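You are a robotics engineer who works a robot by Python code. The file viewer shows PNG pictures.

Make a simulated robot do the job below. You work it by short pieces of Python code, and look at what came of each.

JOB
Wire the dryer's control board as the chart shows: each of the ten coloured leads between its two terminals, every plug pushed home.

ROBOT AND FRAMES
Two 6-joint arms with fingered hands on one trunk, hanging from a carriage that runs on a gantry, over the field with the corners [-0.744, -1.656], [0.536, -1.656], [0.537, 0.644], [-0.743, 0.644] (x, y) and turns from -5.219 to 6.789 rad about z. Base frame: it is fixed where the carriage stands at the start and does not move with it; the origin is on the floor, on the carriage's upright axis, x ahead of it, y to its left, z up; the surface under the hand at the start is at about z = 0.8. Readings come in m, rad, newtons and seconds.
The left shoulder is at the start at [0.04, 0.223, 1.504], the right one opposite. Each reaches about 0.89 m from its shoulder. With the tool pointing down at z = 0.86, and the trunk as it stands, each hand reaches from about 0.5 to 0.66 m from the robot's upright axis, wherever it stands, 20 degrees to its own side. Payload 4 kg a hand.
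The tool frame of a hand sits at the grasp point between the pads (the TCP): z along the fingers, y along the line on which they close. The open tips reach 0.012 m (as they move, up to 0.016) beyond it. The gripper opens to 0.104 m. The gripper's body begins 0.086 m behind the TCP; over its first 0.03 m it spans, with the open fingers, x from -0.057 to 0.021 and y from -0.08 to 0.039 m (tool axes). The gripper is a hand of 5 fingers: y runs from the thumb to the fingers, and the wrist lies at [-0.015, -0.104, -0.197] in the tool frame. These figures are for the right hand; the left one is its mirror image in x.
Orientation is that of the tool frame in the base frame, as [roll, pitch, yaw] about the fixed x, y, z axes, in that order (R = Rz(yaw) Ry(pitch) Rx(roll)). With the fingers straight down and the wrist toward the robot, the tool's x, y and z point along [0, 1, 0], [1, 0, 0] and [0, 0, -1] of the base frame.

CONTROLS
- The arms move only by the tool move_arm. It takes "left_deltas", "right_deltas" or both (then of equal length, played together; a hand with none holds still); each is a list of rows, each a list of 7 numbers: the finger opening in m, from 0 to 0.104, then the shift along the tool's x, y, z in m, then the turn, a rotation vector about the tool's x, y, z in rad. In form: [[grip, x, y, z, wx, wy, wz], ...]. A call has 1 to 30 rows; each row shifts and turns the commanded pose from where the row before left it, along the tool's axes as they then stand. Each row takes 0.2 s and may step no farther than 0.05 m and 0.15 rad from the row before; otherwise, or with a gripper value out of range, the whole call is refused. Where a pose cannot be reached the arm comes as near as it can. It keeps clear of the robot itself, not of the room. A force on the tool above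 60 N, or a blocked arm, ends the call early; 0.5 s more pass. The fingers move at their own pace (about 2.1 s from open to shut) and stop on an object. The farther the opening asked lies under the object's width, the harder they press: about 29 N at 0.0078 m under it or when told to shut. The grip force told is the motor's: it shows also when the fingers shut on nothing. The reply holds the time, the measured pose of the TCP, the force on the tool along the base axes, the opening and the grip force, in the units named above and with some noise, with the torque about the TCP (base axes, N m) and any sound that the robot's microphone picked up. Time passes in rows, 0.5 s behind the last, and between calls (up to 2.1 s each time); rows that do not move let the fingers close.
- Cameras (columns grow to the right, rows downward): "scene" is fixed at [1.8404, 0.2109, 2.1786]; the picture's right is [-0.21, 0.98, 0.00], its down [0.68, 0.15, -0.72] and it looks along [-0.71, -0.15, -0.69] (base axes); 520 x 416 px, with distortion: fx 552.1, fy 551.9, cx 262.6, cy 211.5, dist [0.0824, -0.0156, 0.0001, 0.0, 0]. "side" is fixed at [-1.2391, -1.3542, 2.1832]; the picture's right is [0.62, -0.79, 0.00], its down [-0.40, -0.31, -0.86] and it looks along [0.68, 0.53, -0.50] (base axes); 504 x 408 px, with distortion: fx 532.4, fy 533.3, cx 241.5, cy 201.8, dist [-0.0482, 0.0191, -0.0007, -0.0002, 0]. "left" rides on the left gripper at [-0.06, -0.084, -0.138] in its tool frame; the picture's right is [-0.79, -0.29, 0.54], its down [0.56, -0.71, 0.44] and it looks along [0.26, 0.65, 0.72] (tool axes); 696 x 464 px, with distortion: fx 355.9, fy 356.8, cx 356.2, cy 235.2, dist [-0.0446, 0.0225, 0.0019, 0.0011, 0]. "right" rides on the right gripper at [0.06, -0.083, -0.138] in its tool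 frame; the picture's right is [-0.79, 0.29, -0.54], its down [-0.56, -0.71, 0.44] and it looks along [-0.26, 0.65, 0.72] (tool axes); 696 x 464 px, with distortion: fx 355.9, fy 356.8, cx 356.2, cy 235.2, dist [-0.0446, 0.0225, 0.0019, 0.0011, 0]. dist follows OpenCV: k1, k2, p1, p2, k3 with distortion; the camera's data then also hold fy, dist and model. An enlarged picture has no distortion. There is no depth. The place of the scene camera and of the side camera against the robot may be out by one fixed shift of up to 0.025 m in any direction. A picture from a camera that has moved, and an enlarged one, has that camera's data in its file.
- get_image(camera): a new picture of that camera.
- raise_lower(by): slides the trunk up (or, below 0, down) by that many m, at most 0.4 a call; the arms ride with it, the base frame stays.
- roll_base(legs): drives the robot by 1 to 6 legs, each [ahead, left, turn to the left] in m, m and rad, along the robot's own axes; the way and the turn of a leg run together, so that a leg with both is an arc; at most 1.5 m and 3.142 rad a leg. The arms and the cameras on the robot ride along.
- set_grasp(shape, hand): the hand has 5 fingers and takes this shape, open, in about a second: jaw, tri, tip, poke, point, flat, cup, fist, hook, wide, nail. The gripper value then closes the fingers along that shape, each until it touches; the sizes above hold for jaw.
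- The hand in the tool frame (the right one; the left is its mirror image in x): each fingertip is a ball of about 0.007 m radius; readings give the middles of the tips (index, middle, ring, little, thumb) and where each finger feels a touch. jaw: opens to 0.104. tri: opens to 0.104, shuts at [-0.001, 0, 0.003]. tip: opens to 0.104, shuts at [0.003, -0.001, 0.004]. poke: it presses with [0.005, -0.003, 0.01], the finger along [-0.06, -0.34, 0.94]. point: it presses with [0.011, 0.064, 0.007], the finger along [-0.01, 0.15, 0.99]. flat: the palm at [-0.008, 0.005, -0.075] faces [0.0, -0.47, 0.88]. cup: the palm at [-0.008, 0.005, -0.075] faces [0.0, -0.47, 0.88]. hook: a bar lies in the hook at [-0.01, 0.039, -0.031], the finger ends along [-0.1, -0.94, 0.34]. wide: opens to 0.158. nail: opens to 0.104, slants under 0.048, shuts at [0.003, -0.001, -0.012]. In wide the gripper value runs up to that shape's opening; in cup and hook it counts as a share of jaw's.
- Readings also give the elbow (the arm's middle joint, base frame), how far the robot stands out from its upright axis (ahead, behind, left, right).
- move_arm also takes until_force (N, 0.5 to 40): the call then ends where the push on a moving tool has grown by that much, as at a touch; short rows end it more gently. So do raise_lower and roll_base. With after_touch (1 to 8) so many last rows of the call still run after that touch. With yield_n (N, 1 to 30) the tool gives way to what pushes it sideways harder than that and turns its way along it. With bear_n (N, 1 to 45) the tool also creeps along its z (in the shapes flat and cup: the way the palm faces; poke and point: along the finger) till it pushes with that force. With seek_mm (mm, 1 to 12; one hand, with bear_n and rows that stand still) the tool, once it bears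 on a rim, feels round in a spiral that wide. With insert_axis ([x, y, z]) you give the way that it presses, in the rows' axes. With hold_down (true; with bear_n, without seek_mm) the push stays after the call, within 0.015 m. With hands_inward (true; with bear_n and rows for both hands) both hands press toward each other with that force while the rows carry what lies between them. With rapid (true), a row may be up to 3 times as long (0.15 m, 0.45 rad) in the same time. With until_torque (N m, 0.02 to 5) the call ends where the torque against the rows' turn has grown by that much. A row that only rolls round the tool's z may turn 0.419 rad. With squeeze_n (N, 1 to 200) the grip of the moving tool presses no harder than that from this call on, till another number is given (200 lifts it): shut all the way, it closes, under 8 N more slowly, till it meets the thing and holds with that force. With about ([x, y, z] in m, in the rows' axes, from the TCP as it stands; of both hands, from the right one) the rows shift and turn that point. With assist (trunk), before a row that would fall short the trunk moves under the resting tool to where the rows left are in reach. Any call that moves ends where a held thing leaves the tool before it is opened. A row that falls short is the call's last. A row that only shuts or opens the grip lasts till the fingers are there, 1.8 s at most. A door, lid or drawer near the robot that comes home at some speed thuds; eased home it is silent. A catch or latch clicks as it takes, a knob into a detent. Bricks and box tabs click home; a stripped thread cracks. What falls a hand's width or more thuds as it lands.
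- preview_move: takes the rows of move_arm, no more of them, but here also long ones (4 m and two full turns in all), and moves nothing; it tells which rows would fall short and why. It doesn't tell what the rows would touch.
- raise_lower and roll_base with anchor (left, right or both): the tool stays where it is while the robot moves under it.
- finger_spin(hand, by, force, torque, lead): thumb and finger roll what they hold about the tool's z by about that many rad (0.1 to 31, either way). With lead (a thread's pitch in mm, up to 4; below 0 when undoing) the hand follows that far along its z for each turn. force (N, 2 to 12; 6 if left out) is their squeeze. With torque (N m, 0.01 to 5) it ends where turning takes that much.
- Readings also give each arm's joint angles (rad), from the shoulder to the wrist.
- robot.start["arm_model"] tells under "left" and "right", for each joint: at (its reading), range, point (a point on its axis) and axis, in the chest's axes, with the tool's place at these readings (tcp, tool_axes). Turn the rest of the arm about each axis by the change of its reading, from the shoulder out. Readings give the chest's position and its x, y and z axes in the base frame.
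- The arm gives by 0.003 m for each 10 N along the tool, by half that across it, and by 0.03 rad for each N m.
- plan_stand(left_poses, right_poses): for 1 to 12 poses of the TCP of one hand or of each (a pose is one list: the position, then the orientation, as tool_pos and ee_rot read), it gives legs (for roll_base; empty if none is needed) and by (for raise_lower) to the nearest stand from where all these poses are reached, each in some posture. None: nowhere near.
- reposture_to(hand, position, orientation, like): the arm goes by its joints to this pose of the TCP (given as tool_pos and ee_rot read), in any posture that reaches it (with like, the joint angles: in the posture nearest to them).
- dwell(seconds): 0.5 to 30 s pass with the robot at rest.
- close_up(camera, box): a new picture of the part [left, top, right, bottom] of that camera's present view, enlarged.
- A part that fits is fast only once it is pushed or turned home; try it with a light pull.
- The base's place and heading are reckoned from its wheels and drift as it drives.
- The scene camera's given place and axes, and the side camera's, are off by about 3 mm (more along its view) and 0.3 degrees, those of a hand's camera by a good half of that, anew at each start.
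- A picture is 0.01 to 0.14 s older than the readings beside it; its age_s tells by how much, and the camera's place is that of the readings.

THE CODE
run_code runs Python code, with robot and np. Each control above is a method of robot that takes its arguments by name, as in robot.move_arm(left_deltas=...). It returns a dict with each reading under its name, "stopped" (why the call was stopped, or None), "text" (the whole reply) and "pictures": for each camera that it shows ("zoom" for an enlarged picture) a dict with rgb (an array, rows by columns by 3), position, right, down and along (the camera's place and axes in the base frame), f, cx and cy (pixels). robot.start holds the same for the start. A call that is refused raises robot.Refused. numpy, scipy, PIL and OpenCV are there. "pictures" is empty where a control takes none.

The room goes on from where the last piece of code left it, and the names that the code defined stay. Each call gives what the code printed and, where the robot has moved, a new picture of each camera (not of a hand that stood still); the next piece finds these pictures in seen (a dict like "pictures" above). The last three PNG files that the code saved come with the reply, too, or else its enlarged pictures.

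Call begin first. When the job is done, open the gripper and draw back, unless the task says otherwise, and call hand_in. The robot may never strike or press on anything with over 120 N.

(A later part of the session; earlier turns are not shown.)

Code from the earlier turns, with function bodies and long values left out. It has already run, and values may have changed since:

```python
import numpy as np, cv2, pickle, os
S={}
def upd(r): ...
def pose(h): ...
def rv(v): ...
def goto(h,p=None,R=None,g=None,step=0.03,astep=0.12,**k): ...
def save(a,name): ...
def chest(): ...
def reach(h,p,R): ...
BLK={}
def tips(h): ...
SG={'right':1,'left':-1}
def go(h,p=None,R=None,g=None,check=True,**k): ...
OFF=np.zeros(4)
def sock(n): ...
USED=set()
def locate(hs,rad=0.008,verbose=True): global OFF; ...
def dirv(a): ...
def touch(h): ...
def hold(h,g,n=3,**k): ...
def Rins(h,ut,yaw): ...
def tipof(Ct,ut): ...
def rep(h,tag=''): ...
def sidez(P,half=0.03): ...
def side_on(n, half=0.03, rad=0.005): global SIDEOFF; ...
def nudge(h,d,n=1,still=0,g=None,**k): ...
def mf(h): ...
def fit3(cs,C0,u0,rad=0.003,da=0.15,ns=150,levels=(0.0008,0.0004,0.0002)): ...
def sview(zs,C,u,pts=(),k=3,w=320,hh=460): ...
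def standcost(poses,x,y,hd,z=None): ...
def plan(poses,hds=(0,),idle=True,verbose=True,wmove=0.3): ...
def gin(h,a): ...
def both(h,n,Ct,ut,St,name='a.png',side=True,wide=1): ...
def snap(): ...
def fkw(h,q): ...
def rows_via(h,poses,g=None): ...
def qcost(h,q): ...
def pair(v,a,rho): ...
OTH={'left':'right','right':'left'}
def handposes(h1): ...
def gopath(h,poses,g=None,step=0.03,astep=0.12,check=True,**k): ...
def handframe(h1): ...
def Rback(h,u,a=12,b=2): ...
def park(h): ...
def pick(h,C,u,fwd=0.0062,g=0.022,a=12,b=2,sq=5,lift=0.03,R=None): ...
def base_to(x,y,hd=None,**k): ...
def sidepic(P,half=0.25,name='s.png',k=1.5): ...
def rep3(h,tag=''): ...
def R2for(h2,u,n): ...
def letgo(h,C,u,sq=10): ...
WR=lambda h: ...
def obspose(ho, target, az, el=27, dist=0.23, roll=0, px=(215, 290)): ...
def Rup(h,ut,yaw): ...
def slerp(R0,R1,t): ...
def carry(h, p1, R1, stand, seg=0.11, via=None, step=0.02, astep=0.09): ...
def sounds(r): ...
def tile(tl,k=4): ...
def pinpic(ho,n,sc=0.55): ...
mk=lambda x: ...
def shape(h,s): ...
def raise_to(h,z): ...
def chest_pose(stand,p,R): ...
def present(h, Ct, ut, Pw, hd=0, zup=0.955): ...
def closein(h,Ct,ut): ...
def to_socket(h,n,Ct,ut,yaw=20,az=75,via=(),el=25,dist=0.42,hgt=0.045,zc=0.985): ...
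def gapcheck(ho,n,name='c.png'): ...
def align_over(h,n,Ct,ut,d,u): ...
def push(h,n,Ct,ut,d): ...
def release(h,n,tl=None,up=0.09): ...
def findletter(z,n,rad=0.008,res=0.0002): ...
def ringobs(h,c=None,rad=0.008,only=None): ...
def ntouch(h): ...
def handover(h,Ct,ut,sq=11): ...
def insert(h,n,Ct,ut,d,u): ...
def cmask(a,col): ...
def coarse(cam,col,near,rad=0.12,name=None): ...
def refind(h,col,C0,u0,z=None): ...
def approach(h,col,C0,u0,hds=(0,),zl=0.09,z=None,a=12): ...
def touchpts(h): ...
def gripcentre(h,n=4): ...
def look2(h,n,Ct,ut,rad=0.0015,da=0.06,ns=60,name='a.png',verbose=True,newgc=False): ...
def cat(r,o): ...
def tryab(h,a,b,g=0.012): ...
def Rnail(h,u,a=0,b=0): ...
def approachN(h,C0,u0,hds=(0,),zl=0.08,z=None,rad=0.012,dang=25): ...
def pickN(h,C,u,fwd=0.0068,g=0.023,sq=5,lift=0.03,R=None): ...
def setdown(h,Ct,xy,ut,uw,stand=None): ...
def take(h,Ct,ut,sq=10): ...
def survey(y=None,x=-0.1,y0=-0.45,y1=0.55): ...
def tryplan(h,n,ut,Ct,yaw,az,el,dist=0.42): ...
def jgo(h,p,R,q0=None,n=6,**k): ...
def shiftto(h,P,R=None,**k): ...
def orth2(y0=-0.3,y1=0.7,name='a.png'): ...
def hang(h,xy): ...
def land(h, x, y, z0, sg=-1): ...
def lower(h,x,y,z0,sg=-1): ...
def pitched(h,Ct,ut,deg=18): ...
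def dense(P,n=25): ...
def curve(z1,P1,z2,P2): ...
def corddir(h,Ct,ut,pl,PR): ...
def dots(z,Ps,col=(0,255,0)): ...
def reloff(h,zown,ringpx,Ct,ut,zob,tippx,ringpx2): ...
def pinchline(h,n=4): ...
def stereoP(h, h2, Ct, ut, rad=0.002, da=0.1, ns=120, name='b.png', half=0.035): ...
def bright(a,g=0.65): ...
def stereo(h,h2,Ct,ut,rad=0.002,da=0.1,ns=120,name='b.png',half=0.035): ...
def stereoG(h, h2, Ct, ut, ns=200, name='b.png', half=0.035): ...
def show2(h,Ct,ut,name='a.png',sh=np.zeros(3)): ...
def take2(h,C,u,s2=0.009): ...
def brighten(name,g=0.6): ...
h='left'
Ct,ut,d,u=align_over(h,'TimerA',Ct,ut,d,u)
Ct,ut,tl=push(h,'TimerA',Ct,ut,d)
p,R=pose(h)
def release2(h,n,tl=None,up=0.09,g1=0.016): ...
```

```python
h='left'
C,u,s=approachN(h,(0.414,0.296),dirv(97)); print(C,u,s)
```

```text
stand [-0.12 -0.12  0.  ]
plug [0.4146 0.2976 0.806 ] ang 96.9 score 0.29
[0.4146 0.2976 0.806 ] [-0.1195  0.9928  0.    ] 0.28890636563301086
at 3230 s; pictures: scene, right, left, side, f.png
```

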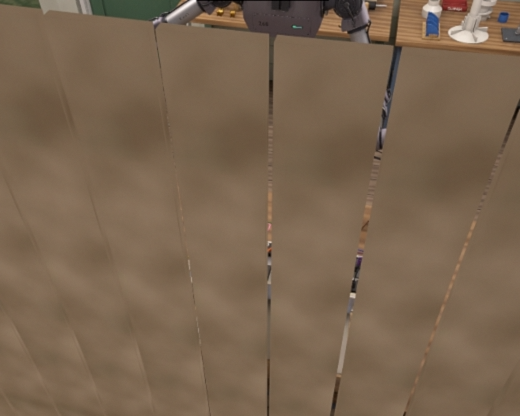

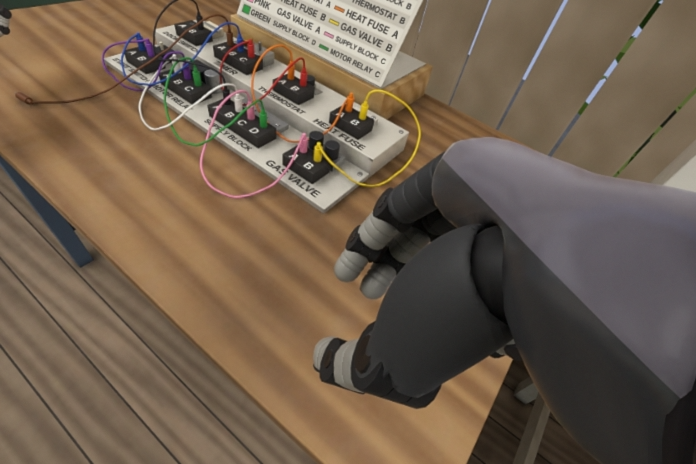

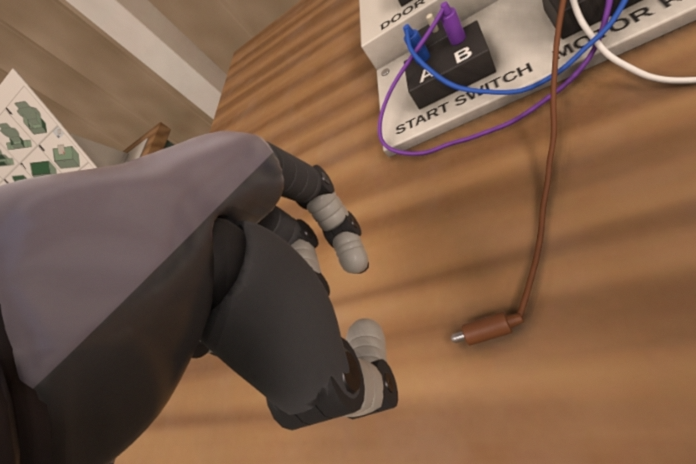

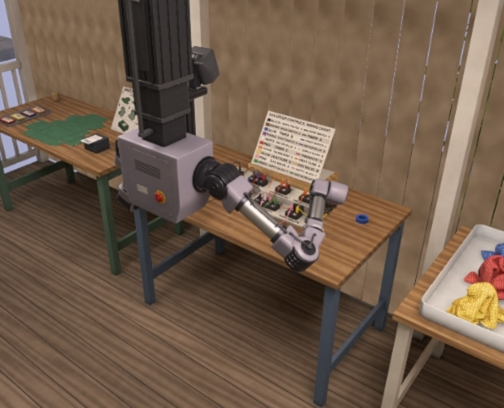

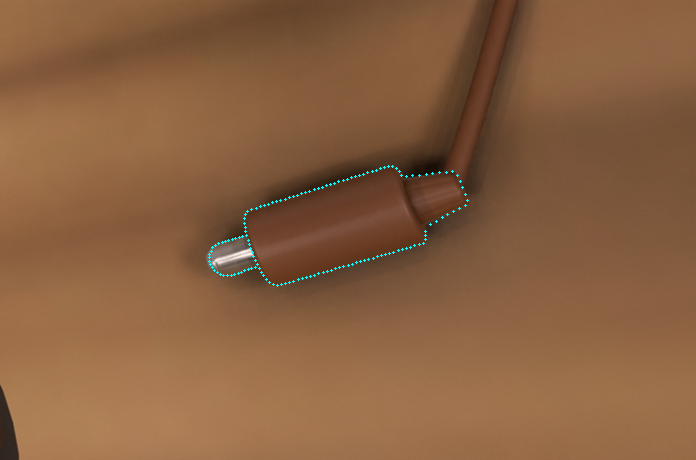

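```python
Ct,ut=pickN(h,C,u,fwd=0.006); print(Ct,ut)
p,R=pose(h); go(h,[p[0]+0.03,p[1]-0.03,0.95],R,step=0.012); rep(h)
Ct,ut=present(h,Ct,ut,(0.50,0.13))
```

```text
down: off [-1.1  1.   1. ] touch [-, -, -, -, [-0.0054, -0.0156, -0.0052]] stop True
shut t 3237.3 w 0.0086 gf 5.1 F [-0.5, -1.3, 4.8] tips [ -7.5   7.6 -11.8   0.  -14.  -14.7] touch [[-0.0063, 0.0047, -0.0101], -, -, -, [-0.0025, -0.0094, -0.0116]] 
Ct [ -9.3  -3.7 -10.5]
lift t 3238.8 w 0.0078 gf 5.2 F [-0.2, 0.3, -0.1] tips [ -6.4   8.6 -11.9   0.  -14.2 -13.7] touch [[-0.005, 0.003, -0.0115], -, -, -, [-0.0007, -0.007, -0.0117]] 
[-0.0093 -0.0037 -0.0105] [0.9775 0.2109 0.0017]
 t 3241.5 w 0.0078 gf 4.9 F [0.1, -0.4, 0.2] tips [ -6.4   8.6 -11.9  -0.8 -13.8 -12. ] touch [[-0.0055, 0.0043, -0.0115], -, -, -, [-0.0025, -0.0083, -0.0116]] 
presented t 3253.7 w 0.0079 gf 5.2 F [0.5, -0.3, -0.6] tips [ -7.    8.1 -11.5  -0.2 -14.6 -13.1] touch [[-0.0052, 0.0047, -0.0115], -, -, -, [-0.0026, -0.0085, -0.0123]] 
stereoP Ct [-10.5  -4.  -10.8] ut [ 0.956  0.292 -0.033] cam2 shift -0.4 score 0.30
at 3260 s; pictures: scene, right, left, side, a.png
```

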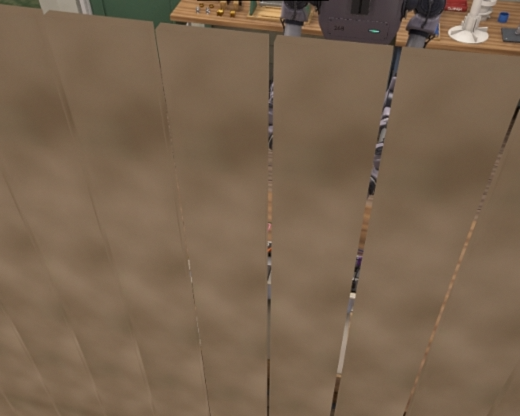

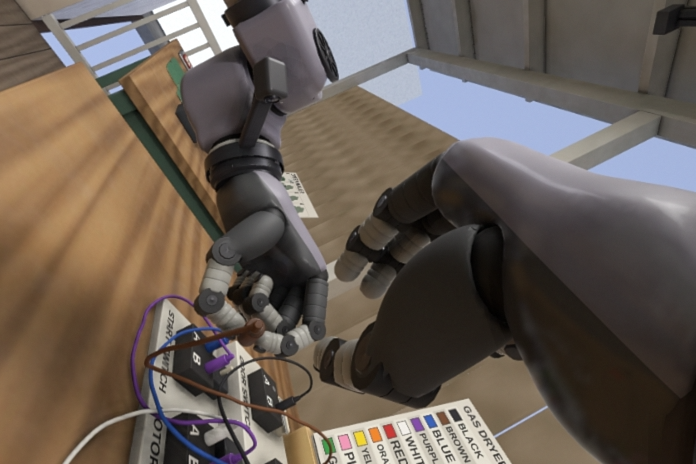

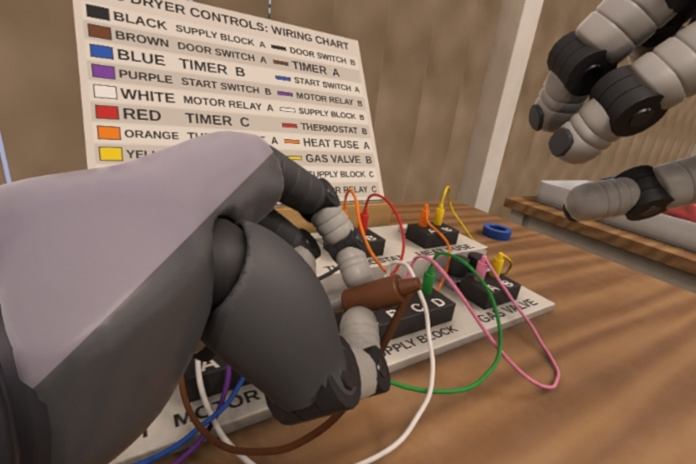

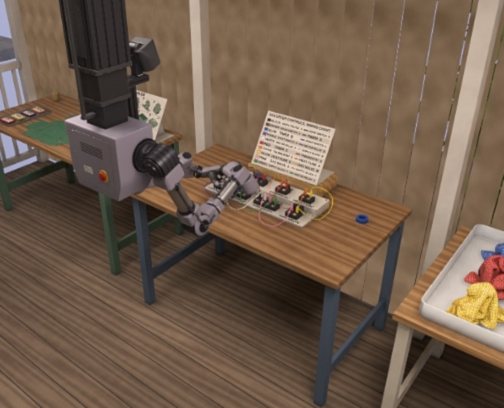

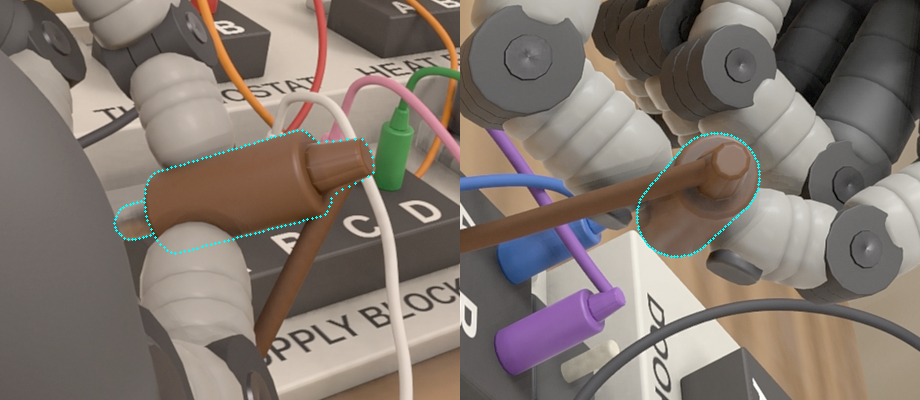

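```python
closein(h,Ct,ut)
Ct2,ut2,C2,u2=stereo(h,OTH[h],Ct,ut,rad=0.001,da=0.06,ns=100)
```

```text
stereoP Ct [-10.8  -4.5 -11.5] ut [ 0.956  0.291 -0.031] cam2 shift 0.0 score 0.29
at 3263 s; pictures: scene, right, side, b.png
```

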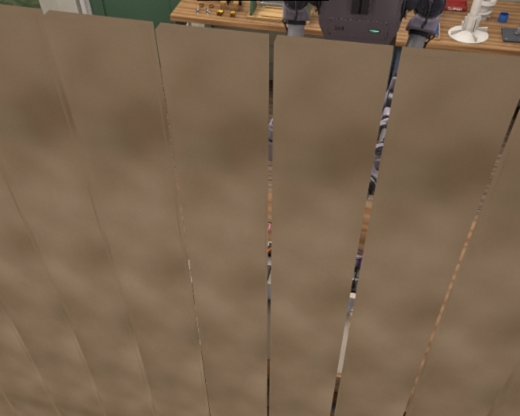

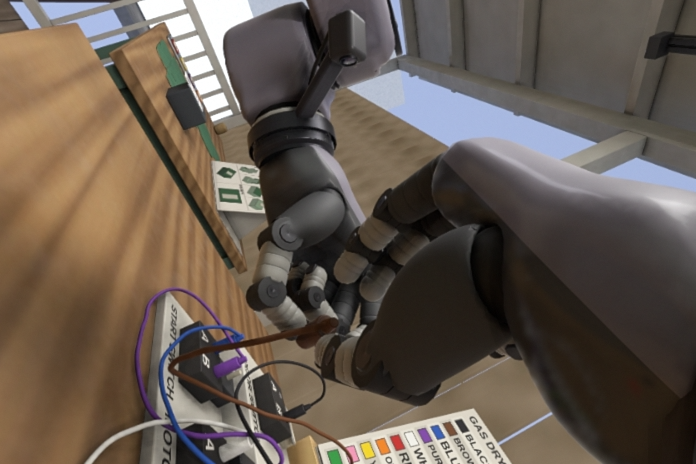

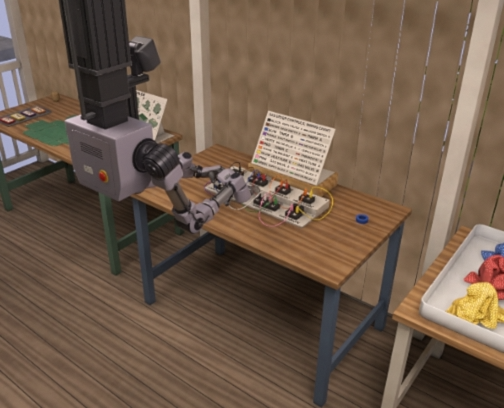

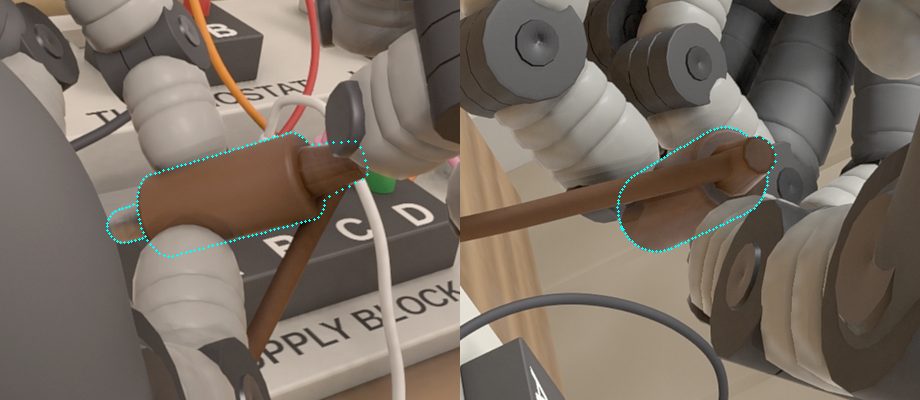

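```python
take2(h,C2,u2); rep(h)
assert ntouch('right')>=3
Ct,ut=letgo(h,C2,u2,sq=11); h='right'; print(Ct,ut)
for yaw,az in ((10,60),(20,70),(20,60),(0,70)):
    tryplan(h,'DoorA',ut,Ct,yaw,az,26)
```

```text
in [ 2.2 -1.7  0.3] None
shut t 3269.4 w 0.0056 gf 5.2 F [-0.2, 0.5, 0.0] tips [  5.7   7.5   3.9 -10.    9.1   4.6   0.1 -12.4   3.2] touch [[0.0019, 0.0033, 0.0039], [-0.0061, 0.005, 0.0038], -, -, [-0.001, -0.0065, 0.0028]] 
 t 3269.4 w 0.0078 gf 5.0 F [-0.8, -0.4, -0.7] tips [ -7.    8.1 -11.5   0.4 -13.5 -14.3] touch [[-0.0049, 0.0039, -0.0118], -, -, -, [-0.0022, -0.008, -0.0128]] 
held t 3274.8 w 0.0046 gf 7.8 F [-0.2, 0.9, 0.5] tips [  5.7   7.5   3.9 -10.3   8.    3.6   0.1 -12.4   3.2] touch [[0.0026, 0.0036, 0.0038], [-0.0055, 0.0051, 0.0039], -, -, [-0.0014, -0.0061, 0.0036]] 
stereoG G [-1.7  0.6  3.8] Ct [-2.6  0.  12.3] ut [-0.001  0.013  1.   ] cam2 shift 1.2 score 0.24
[-0.0026  0.      0.0123] [-0.0012  0.0134  0.9999]
10 60 26 [0.04 0.49 0.  ] cost 0.65 [array([ 0.84, -0.09,  0.83,  0.01, -1.04, -0.13]), array([ 0.5 , -0.06,  1.27,  1.05, -0.98, -0.42])] [0.69 0.52 0.97]
20 70 26 [0.1 0.5 0. ] cost 0.18 [array([ 0.64, -0.04,  1.22,  0.18, -1.27, -0.34]), array([ 0.56, -0.04,  1.17,  1.17, -1.12, -0.53])] [0.74 0.53 0.97]
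20 60 26 [0.04 0.48 0.  ] cost 0.42 [array([ 0.88, -0.07,  0.79,  0.16, -1.06, -0.34]), array([ 0.5 , -0.06,  1.27,  1.06, -0.98, -0.42])] [0.69 0.52 0.97]
0 70 26 [0.06 0.52 0.  ] cost 0.44 [array([ 0.74, -0.06,  0.99, -0.07, -1.11,  0.04]), array([ 0.74, -0.06,  0.87,  1.21, -1.06, -0.66])] [0.74 0.53 0.97]
at 3277 s; pictures: scene, right, left, side, b.png
```

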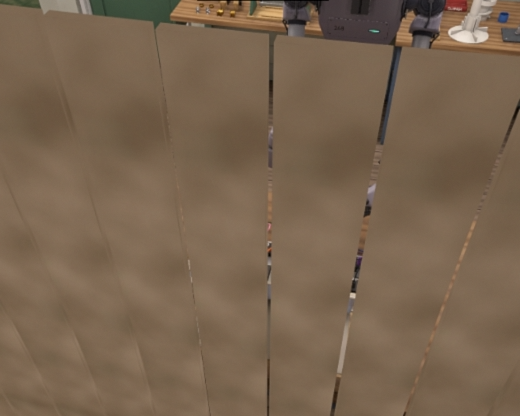

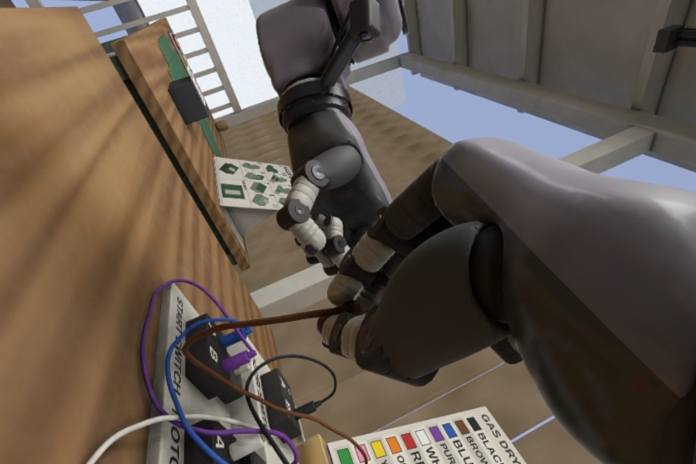

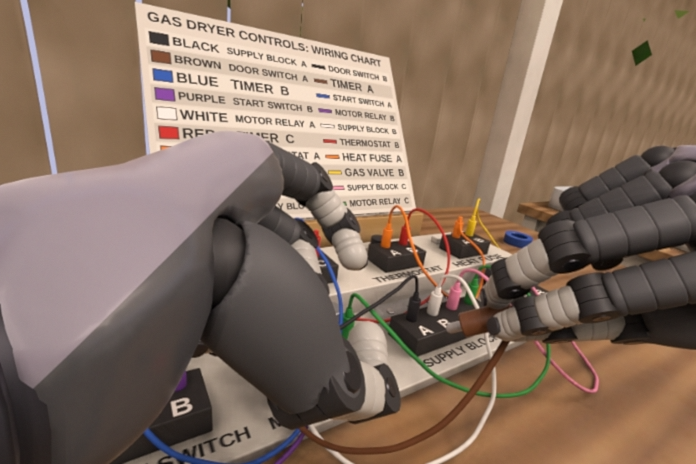

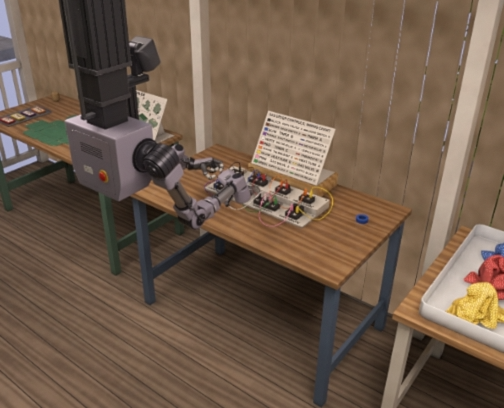

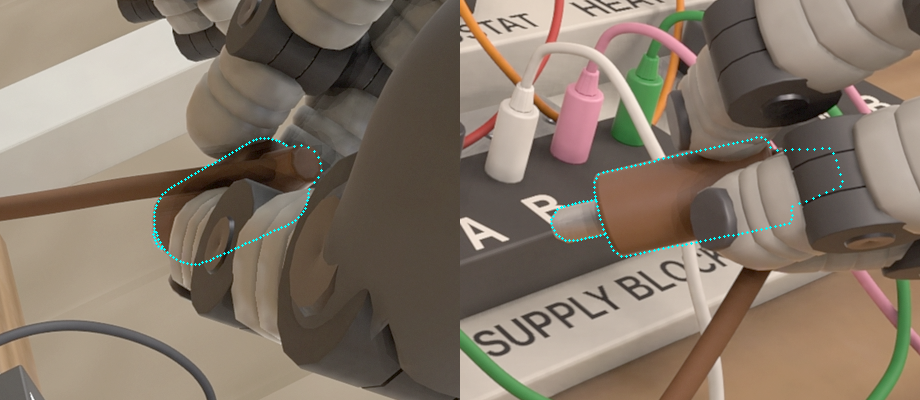

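```python
Ct,ut,d,u=to_socket(h,'DoorA',Ct,ut,yaw=15,az=68,el=26,via=[(0.55,0.17,1.03),(0.68,0.26,1.05)],zc=1.03)
```

```text
t 3300.3 w 0.0046 gf 7.8 F [0.5, 0.5, 0.0] tips [  5.7   7.5   3.9 -10.3   8.    3.6   0.6 -10.9   3. ] touch [[0.0032, 0.0043, 0.0042], [-0.0064, 0.0056, 0.0038], -, -, [-0.0012, -0.0057, 0.0035]] 
locate 4 OFF mm/mrad [-0.6401 -0.7303  0.3564 -0.7691] rms 0.08
grip centre [-1.9  0.3  3.5]
look 2 4 axis [-0.034  0.003] tip->socket [  2.6  -0.6 -44.6] Ct [-2.7  0.3 12.8] score 0.25 pen 0.004
at 3302 s; pictures: scene, right, left, side, a.png
```

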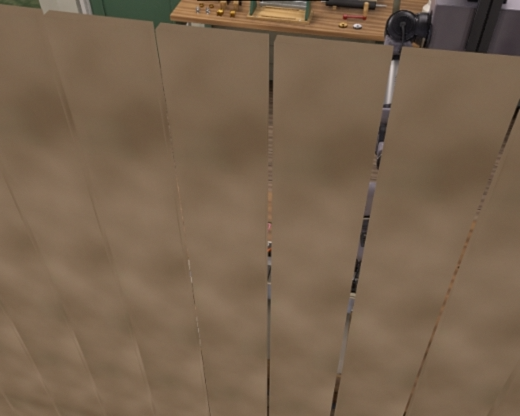

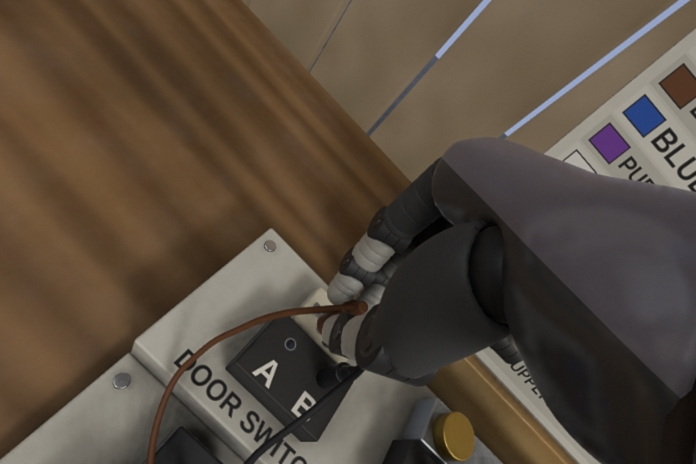

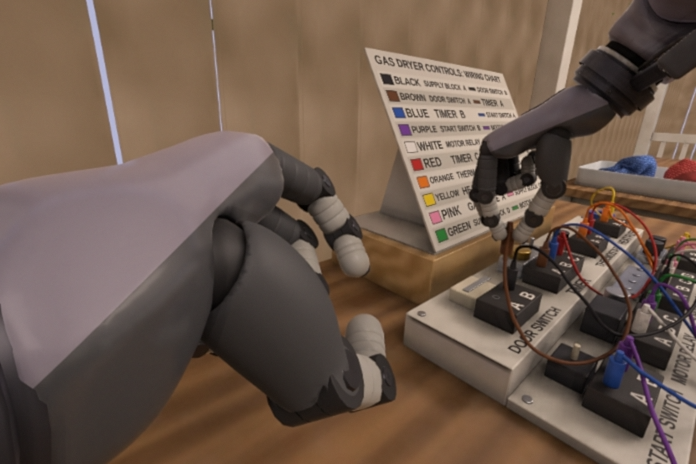

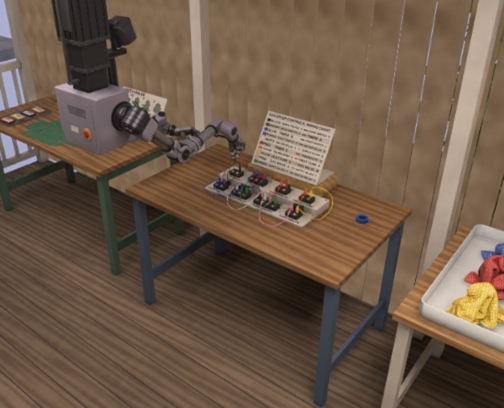

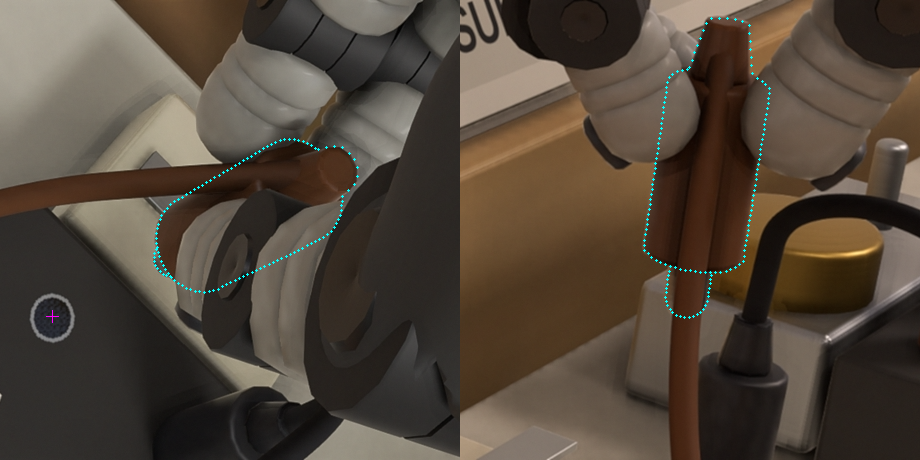

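```python
T=sock('DoorA')
for az in (45,50,85,90):
    po,Ro=obspose('left',T+[0,0,0.01],az*SG['left'],26,0.42,roll=10)
    print(az,po.round(3),reach('left',po,Ro))
print(pose('left')[0],chest()[0])
```

```text
45 [0.634 0.494 0.973] (False, "left hand would fall short: row 2, 3 (row 2: the arm would meet the robot's body; short by 0.012 m and 0.052 rad; another posture of the arm reaches the last pose; with assist the robot looks for a place from which the rows are in reach)")
50 [0.653 0.505 0.973] (False, "left hand would fall short: row 3 (row 3: the arm would meet the robot's body; short by 0.022 m and 0.087 rad; another posture of the arm reaches the last pose; with assist the robot looks for a place from which the rows are in reach)")
85 [0.8   0.53  0.973] (False, 'left hand would fall short: row 1, 2 (row 1: the arm is stretched; short by 0.01 m and 0.035 rad; no clear posture reaches the last pose from here; with assist the robot looks for a place from which the rows are in reach)')
90 [0.822 0.526 0.973] (False, 'left hand would fall short: row 1, 2, 3 (row 1: the arm is stretched; short by 0.005 m and 0.017 rad; no clear posture reaches the last pose from here; with assist the robot looks for a place from which the rows are in reach)')
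[0.7263 0.5312 0.9727] [0.0689 0.504  1.3575]
at 3302 s; pictures: scene, side
```

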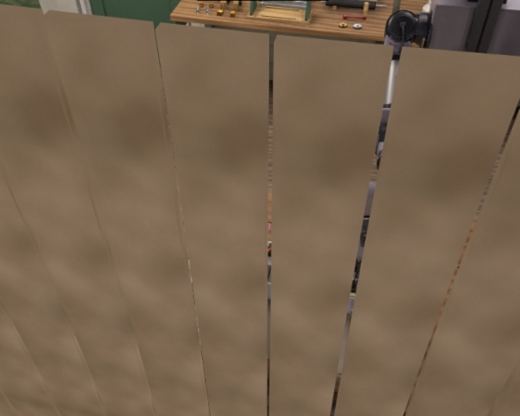

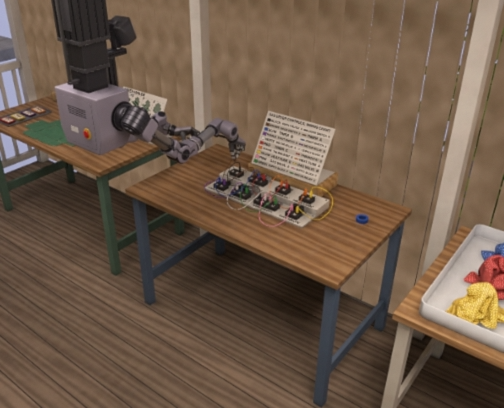

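```python
OFF[2]=0
p,R=pose(h); Q=rv(np.cross(u,[0,0,-1.])); tp=p+R@tipof(Ct,ut); R1=Q@R
goto(h,tp+d+[0,0,0.015]-R1@tipof(Ct,ut),R1,step=0.006,astep=0.05)
Ct,ut,d,u=look2(h,'DoorA',Ct,ut)
for az,dist in ((55,0.42),(55,0.45),(52,0.47),(78,0.42),(80,0.45)):
    po,Ro=obspose('left',T+[0,0,0.01],az*SG['left'],26,dist,roll=10)
    print(az,dist,po.round(3),reach('left',po,Ro)[0])
```

```text
look 2 4 axis [ 0.004 -0.009] tip->socket [ -1.6   0.9 -15.1] Ct [-2.9  0.5 13.3] score 0.25 pen 0.007
55 0.42 [0.673 0.514 0.973] True
55 0.45 [0.657 0.536 0.987] True
52 0.47 [0.633 0.544 0.995] True
78 0.42 [0.77  0.532 0.973] False
80 0.45 [0.774 0.558 0.987] False
at 3304 s; pictures: scene, right, side, a.png
```

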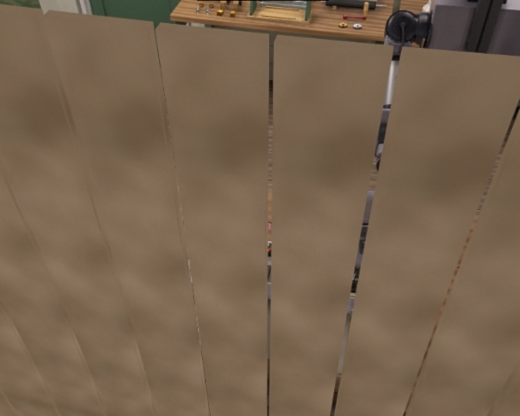

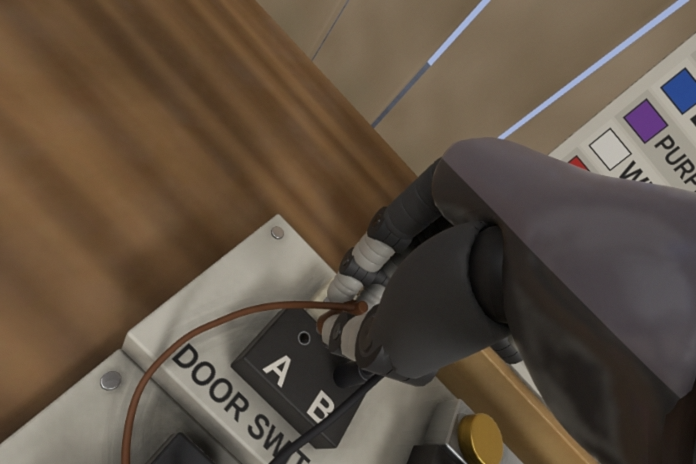

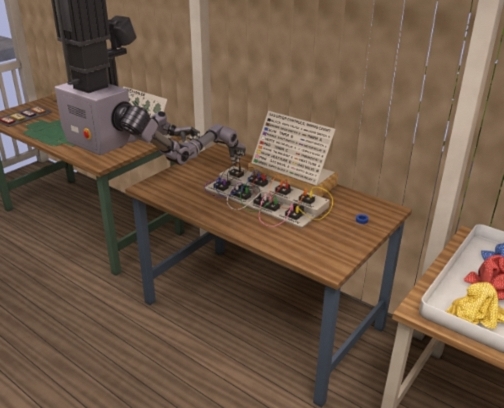

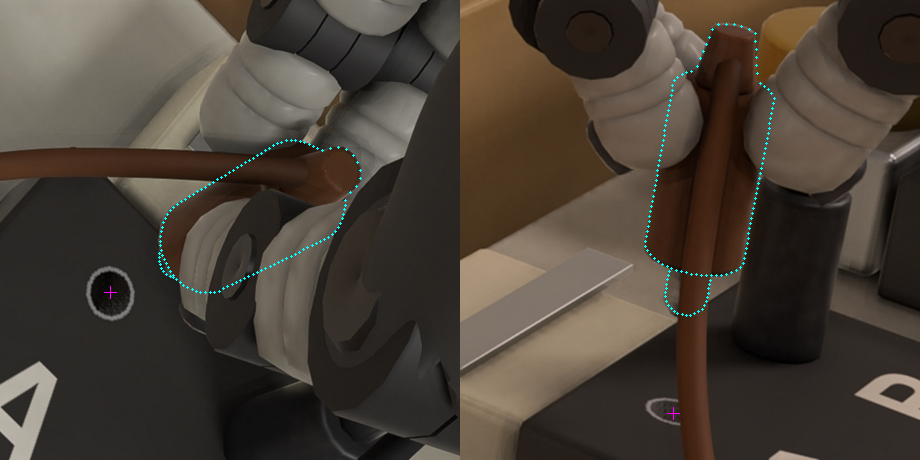

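```python
nudge(h,[0,0,0.03],n=5)
r=upd(robot.roll_base(legs=[[0.045,0,0]],anchor='right')); print(r['stopped'])
po,Ro=obspose('left',T+[0,0,0.01],82*SG['left'],26,0.42,roll=10)
print(reach('left',po,Ro)); go('left',po,Ro)
locate(['left'])
Ct,ut,d,u=look2(h,'DoorA',Ct,ut,rad=0.002,da=0.08,ns=150)
```

```text
None
(False, 'left hand would fall short: row 2 (row 2: the arm is stretched; short by 0.004 m and 0.052 rad; the last pose is in reach with the trunk moved by -0.05 m; with assist the robot looks for a place from which the rows are in reach)')
Traceback (most recent call last):
  File "code239", line 4, in <module>
    print(reach('left',po,Ro)); go('left',po,Ro)
                                ~~^^^^^^^^^^^^^^
RuntimeError: left hand would fall short: row 2 (row 2: the arm is stretched; short by 0.004 m and 0.052 rad; the last pose is in reach with the trunk moved by -0.05 m; with assist the robot looks for a place from which the rows are in reach)
at 3307 s; pictures: scene, right, left, side
```

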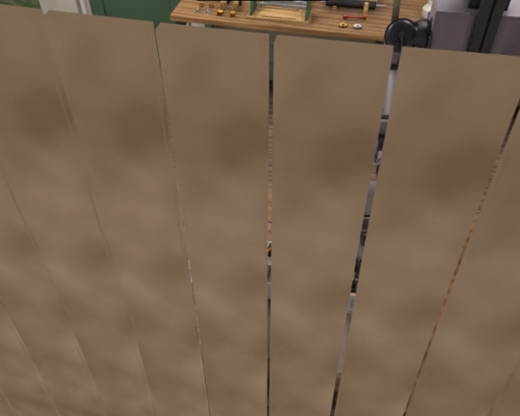

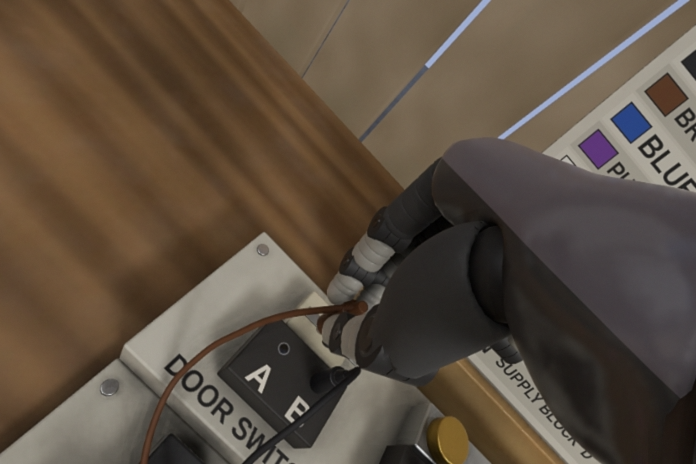

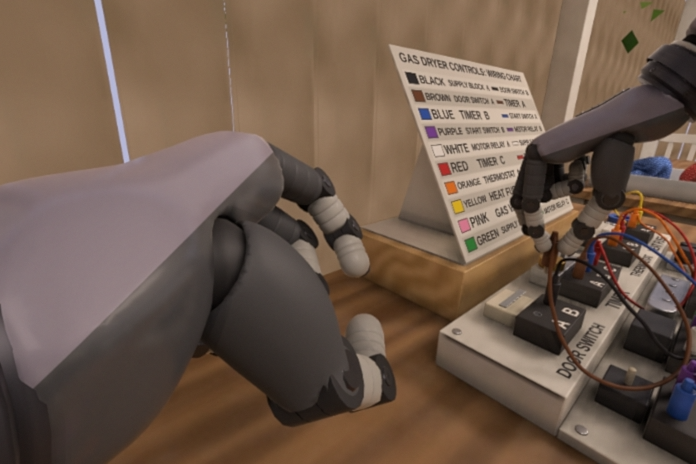

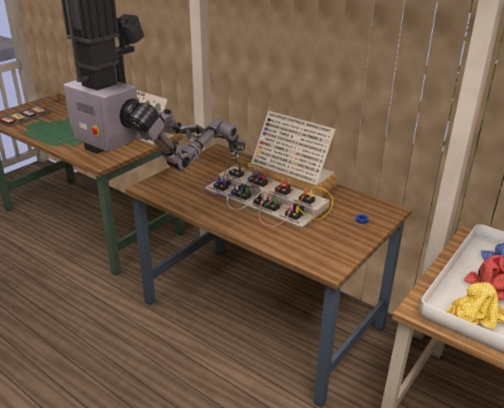

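```python
pl,Rl=pose('left')
ok=reach('left',pl+[0.015,0,0],Rl)[0]; print(ok)
if ok: go('left',pl+[0.015,0,0],Rl)
locate(['left'])
Ct,ut,d,u=look2(h,'DoorA',Ct,ut,rad=0.002,da=0.08,ns=150); rep3(h)
```

```text
True
locate 3 OFF mm/mrad [-0.6754  1.3912 -0.2504 -0.0156] rms 0.12
look 2 3 axis [ 0.    -0.002] tip->socket [ -1.5   0.8 -44.9] Ct [-2.8  0.6 13.2] score 0.24 pen 0.007
 t 3307.6 w 0.0046 gf 7.8 F [0.0, -0.7, -0.3] tips [  5.7   7.5   3.9 -10.3   8.    3.6   0.6 -10.9   3. ] touch [[0.0029, 0.0039, 0.0039], [-0.0053, 0.0049, 0.0035], -, -, [0.0001, -0.0056, 0.0029]]
at 3308 s; pictures: scene, left, side, a.png
```

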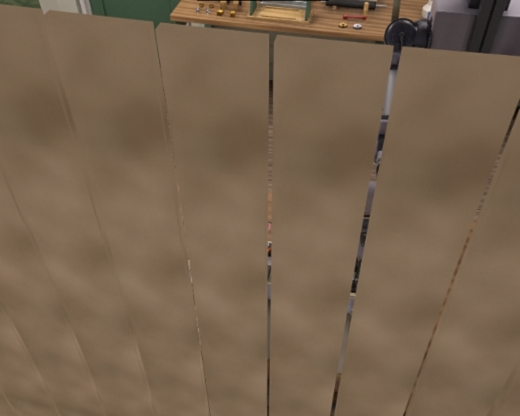

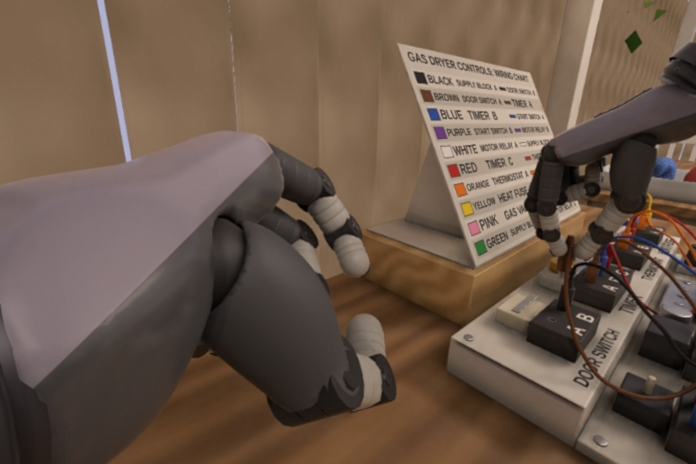

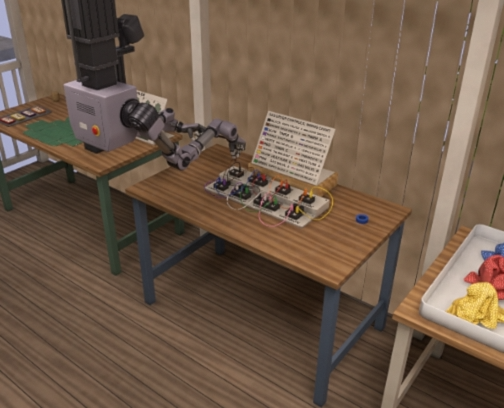

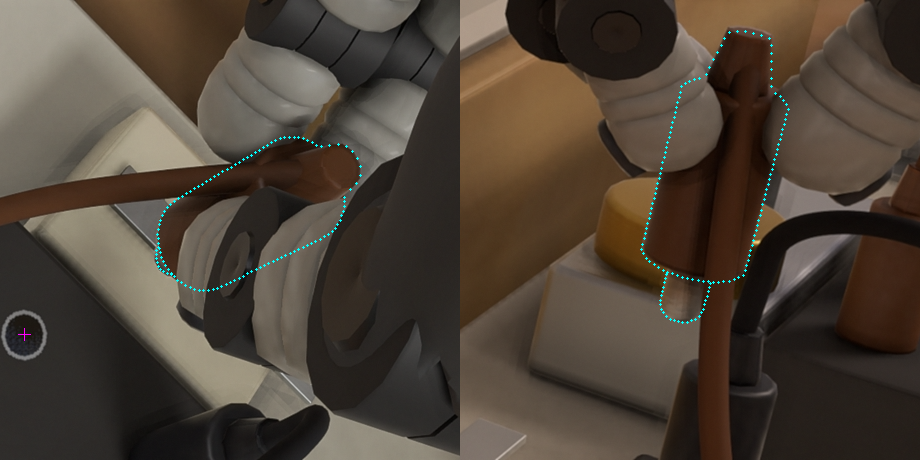

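```python
Ct,ut,d,u=align_over(h,'DoorA',Ct,ut,d,u)
```

```text
look 2 4 axis [ 0.    -0.007] tip->socket [  0.6   0.2 -19.3] Ct [-2.6  0.2 12.6] score 0.27 pen 0.004
look 2 4 axis [-0.002 -0.001] tip->socket [-0.8  0.7 -8.6] Ct [-2.8  0.5 13.2] score 0.28 pen 0.006
look 2 4 axis [-0.005 -0.001] tip->socket [-0.1 -0.1 -4.6] Ct [-2.5  0.  12.6] score 0.28 pen 0.003
at 3310 s; pictures: scene, right, side, a.png
```

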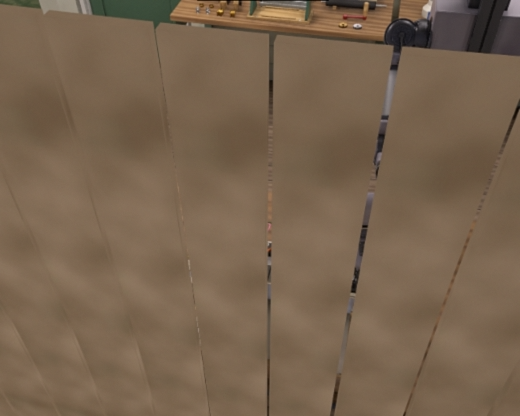

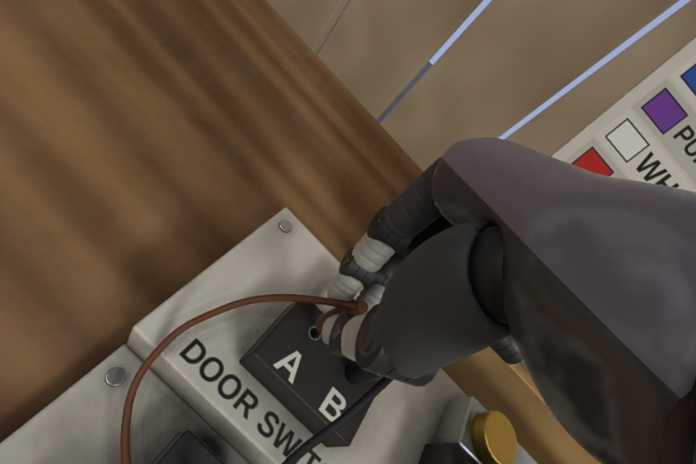

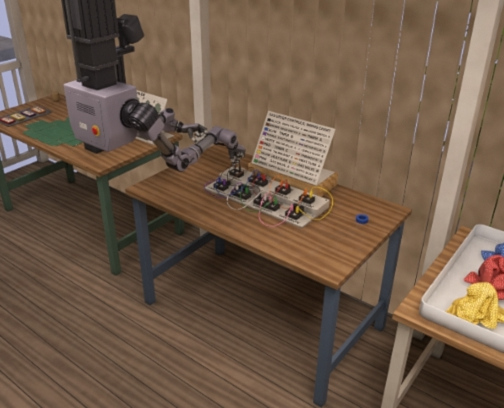

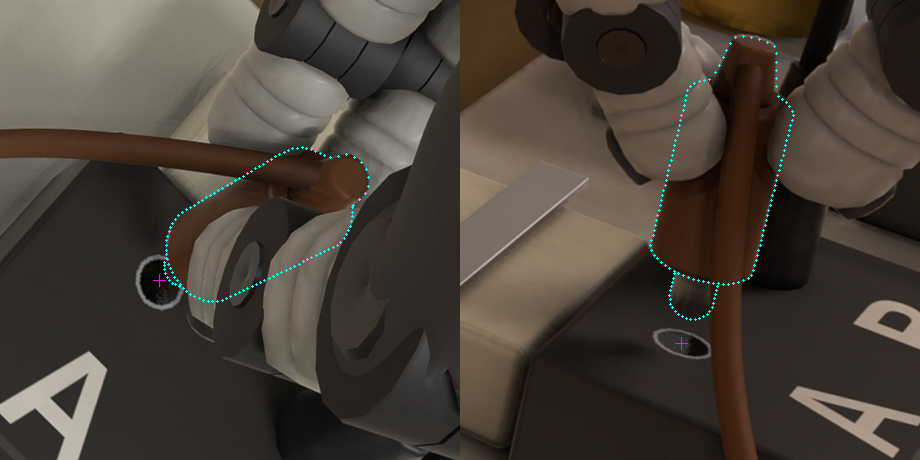

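```python
Ct,ut,tl=push(h,'DoorA',Ct,ut,d)
release2(h,'DoorA',tl)
```

```text
look 2 3 axis [ 0.005 -0.019] tip->socket [0.3 0.2 2.3] Ct [-2.7  0.2 12.5] score 0.28 pen 0.003
   F [0.3  0.49 3.01]
look 2 3 axis [-0.016 -0.032] tip->socket [0.3 0.2 3.8] Ct [-2.8  0.1 12.5] score 0.27 pen 0.003
   F [-0.69  0.17  7.66]
Fz 1.3 2.1 3.0 4.0 4.8 5.6 6.9 7.7 8.5 9.3 10.8 9.7 8.9 SNAP F [-1.31  0.2   8.93]
seated at [-2.32 -0.11 10.83]
eased [ 1.1  -0.58  2.47]
open 0.0162 None [ 0.34 -0.32  1.25]
open 0.0227 None [ 0.05  0.15 -0.04]
gap -0.4 mm, lean 0.1 deg, score 0.34, rings 3
at 3337 s; pictures: scene, right, side, a.png, b.png
```

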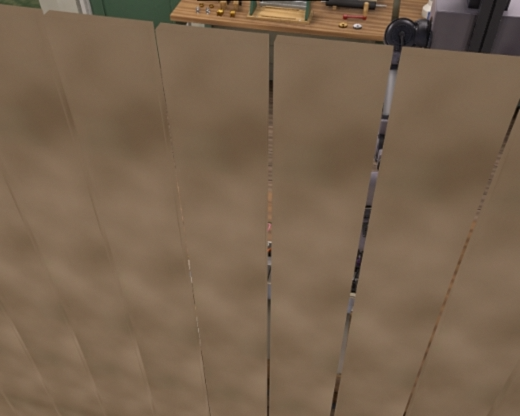

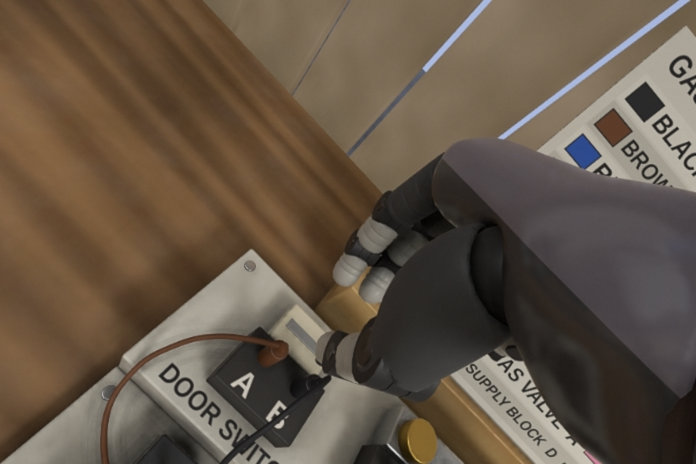

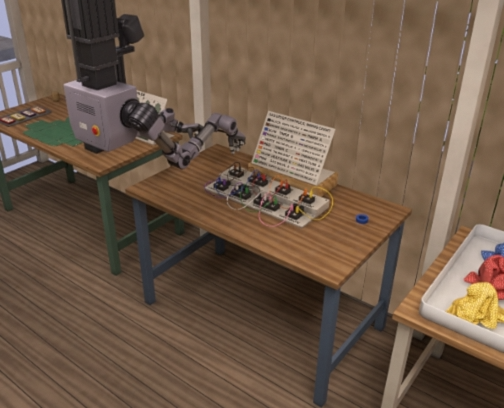

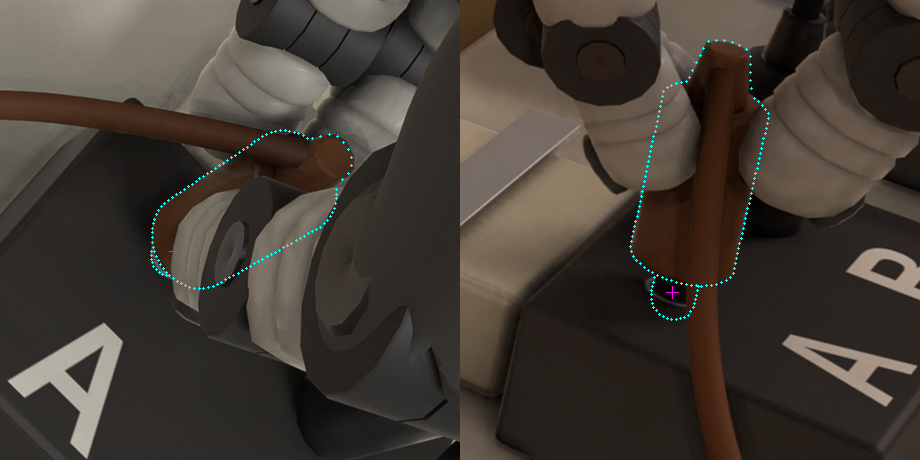

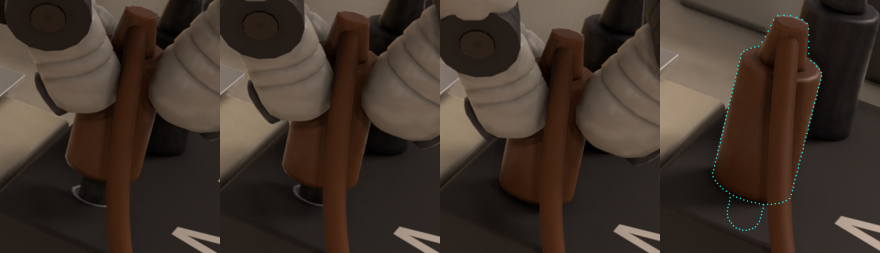

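```python
survey(0.3,-0.15,y0=-0.3,y1=0.7)
print(BLK)
ho='right'
T=sock('TimerB')+[-0.06,0,-0.01]
po,Ro=obspose(ho,T,35*SG[ho],27,0.47,roll=10); print(po)
stand=plan([(ho,po,Ro)],wmove=0); print(stand)
```

```text
{'Door': ['DoorA', 'DoorB'], 'Timer': ['TimerA', 'TimerB', 'TimerC'], 'Thermo': ['ThermoA', 'ThermoB'], 'Fuse': ['FuseA', 'FuseB'], 'Start': ['StartA', 'StartB'], 'Relay': ['RelayA', 'RelayB', 'RelayC'], 'Sup': ['SupA', 'SupB', 'SupC', 'SupD'], 'Gas': ['GasA', 'GasB']}
[ 0.5052 -0.0842  0.9785]
stand [ 0.033 -0.138  0.104  0.   ]
    q [ 0.25  0.11  1.61  0.8  -0.72  0.03]
(np.float64(-0.13781832609606798), np.float64(0.10432680952536685), 0)
at 3348 s; pictures: scene, right, left, side, a.png
```

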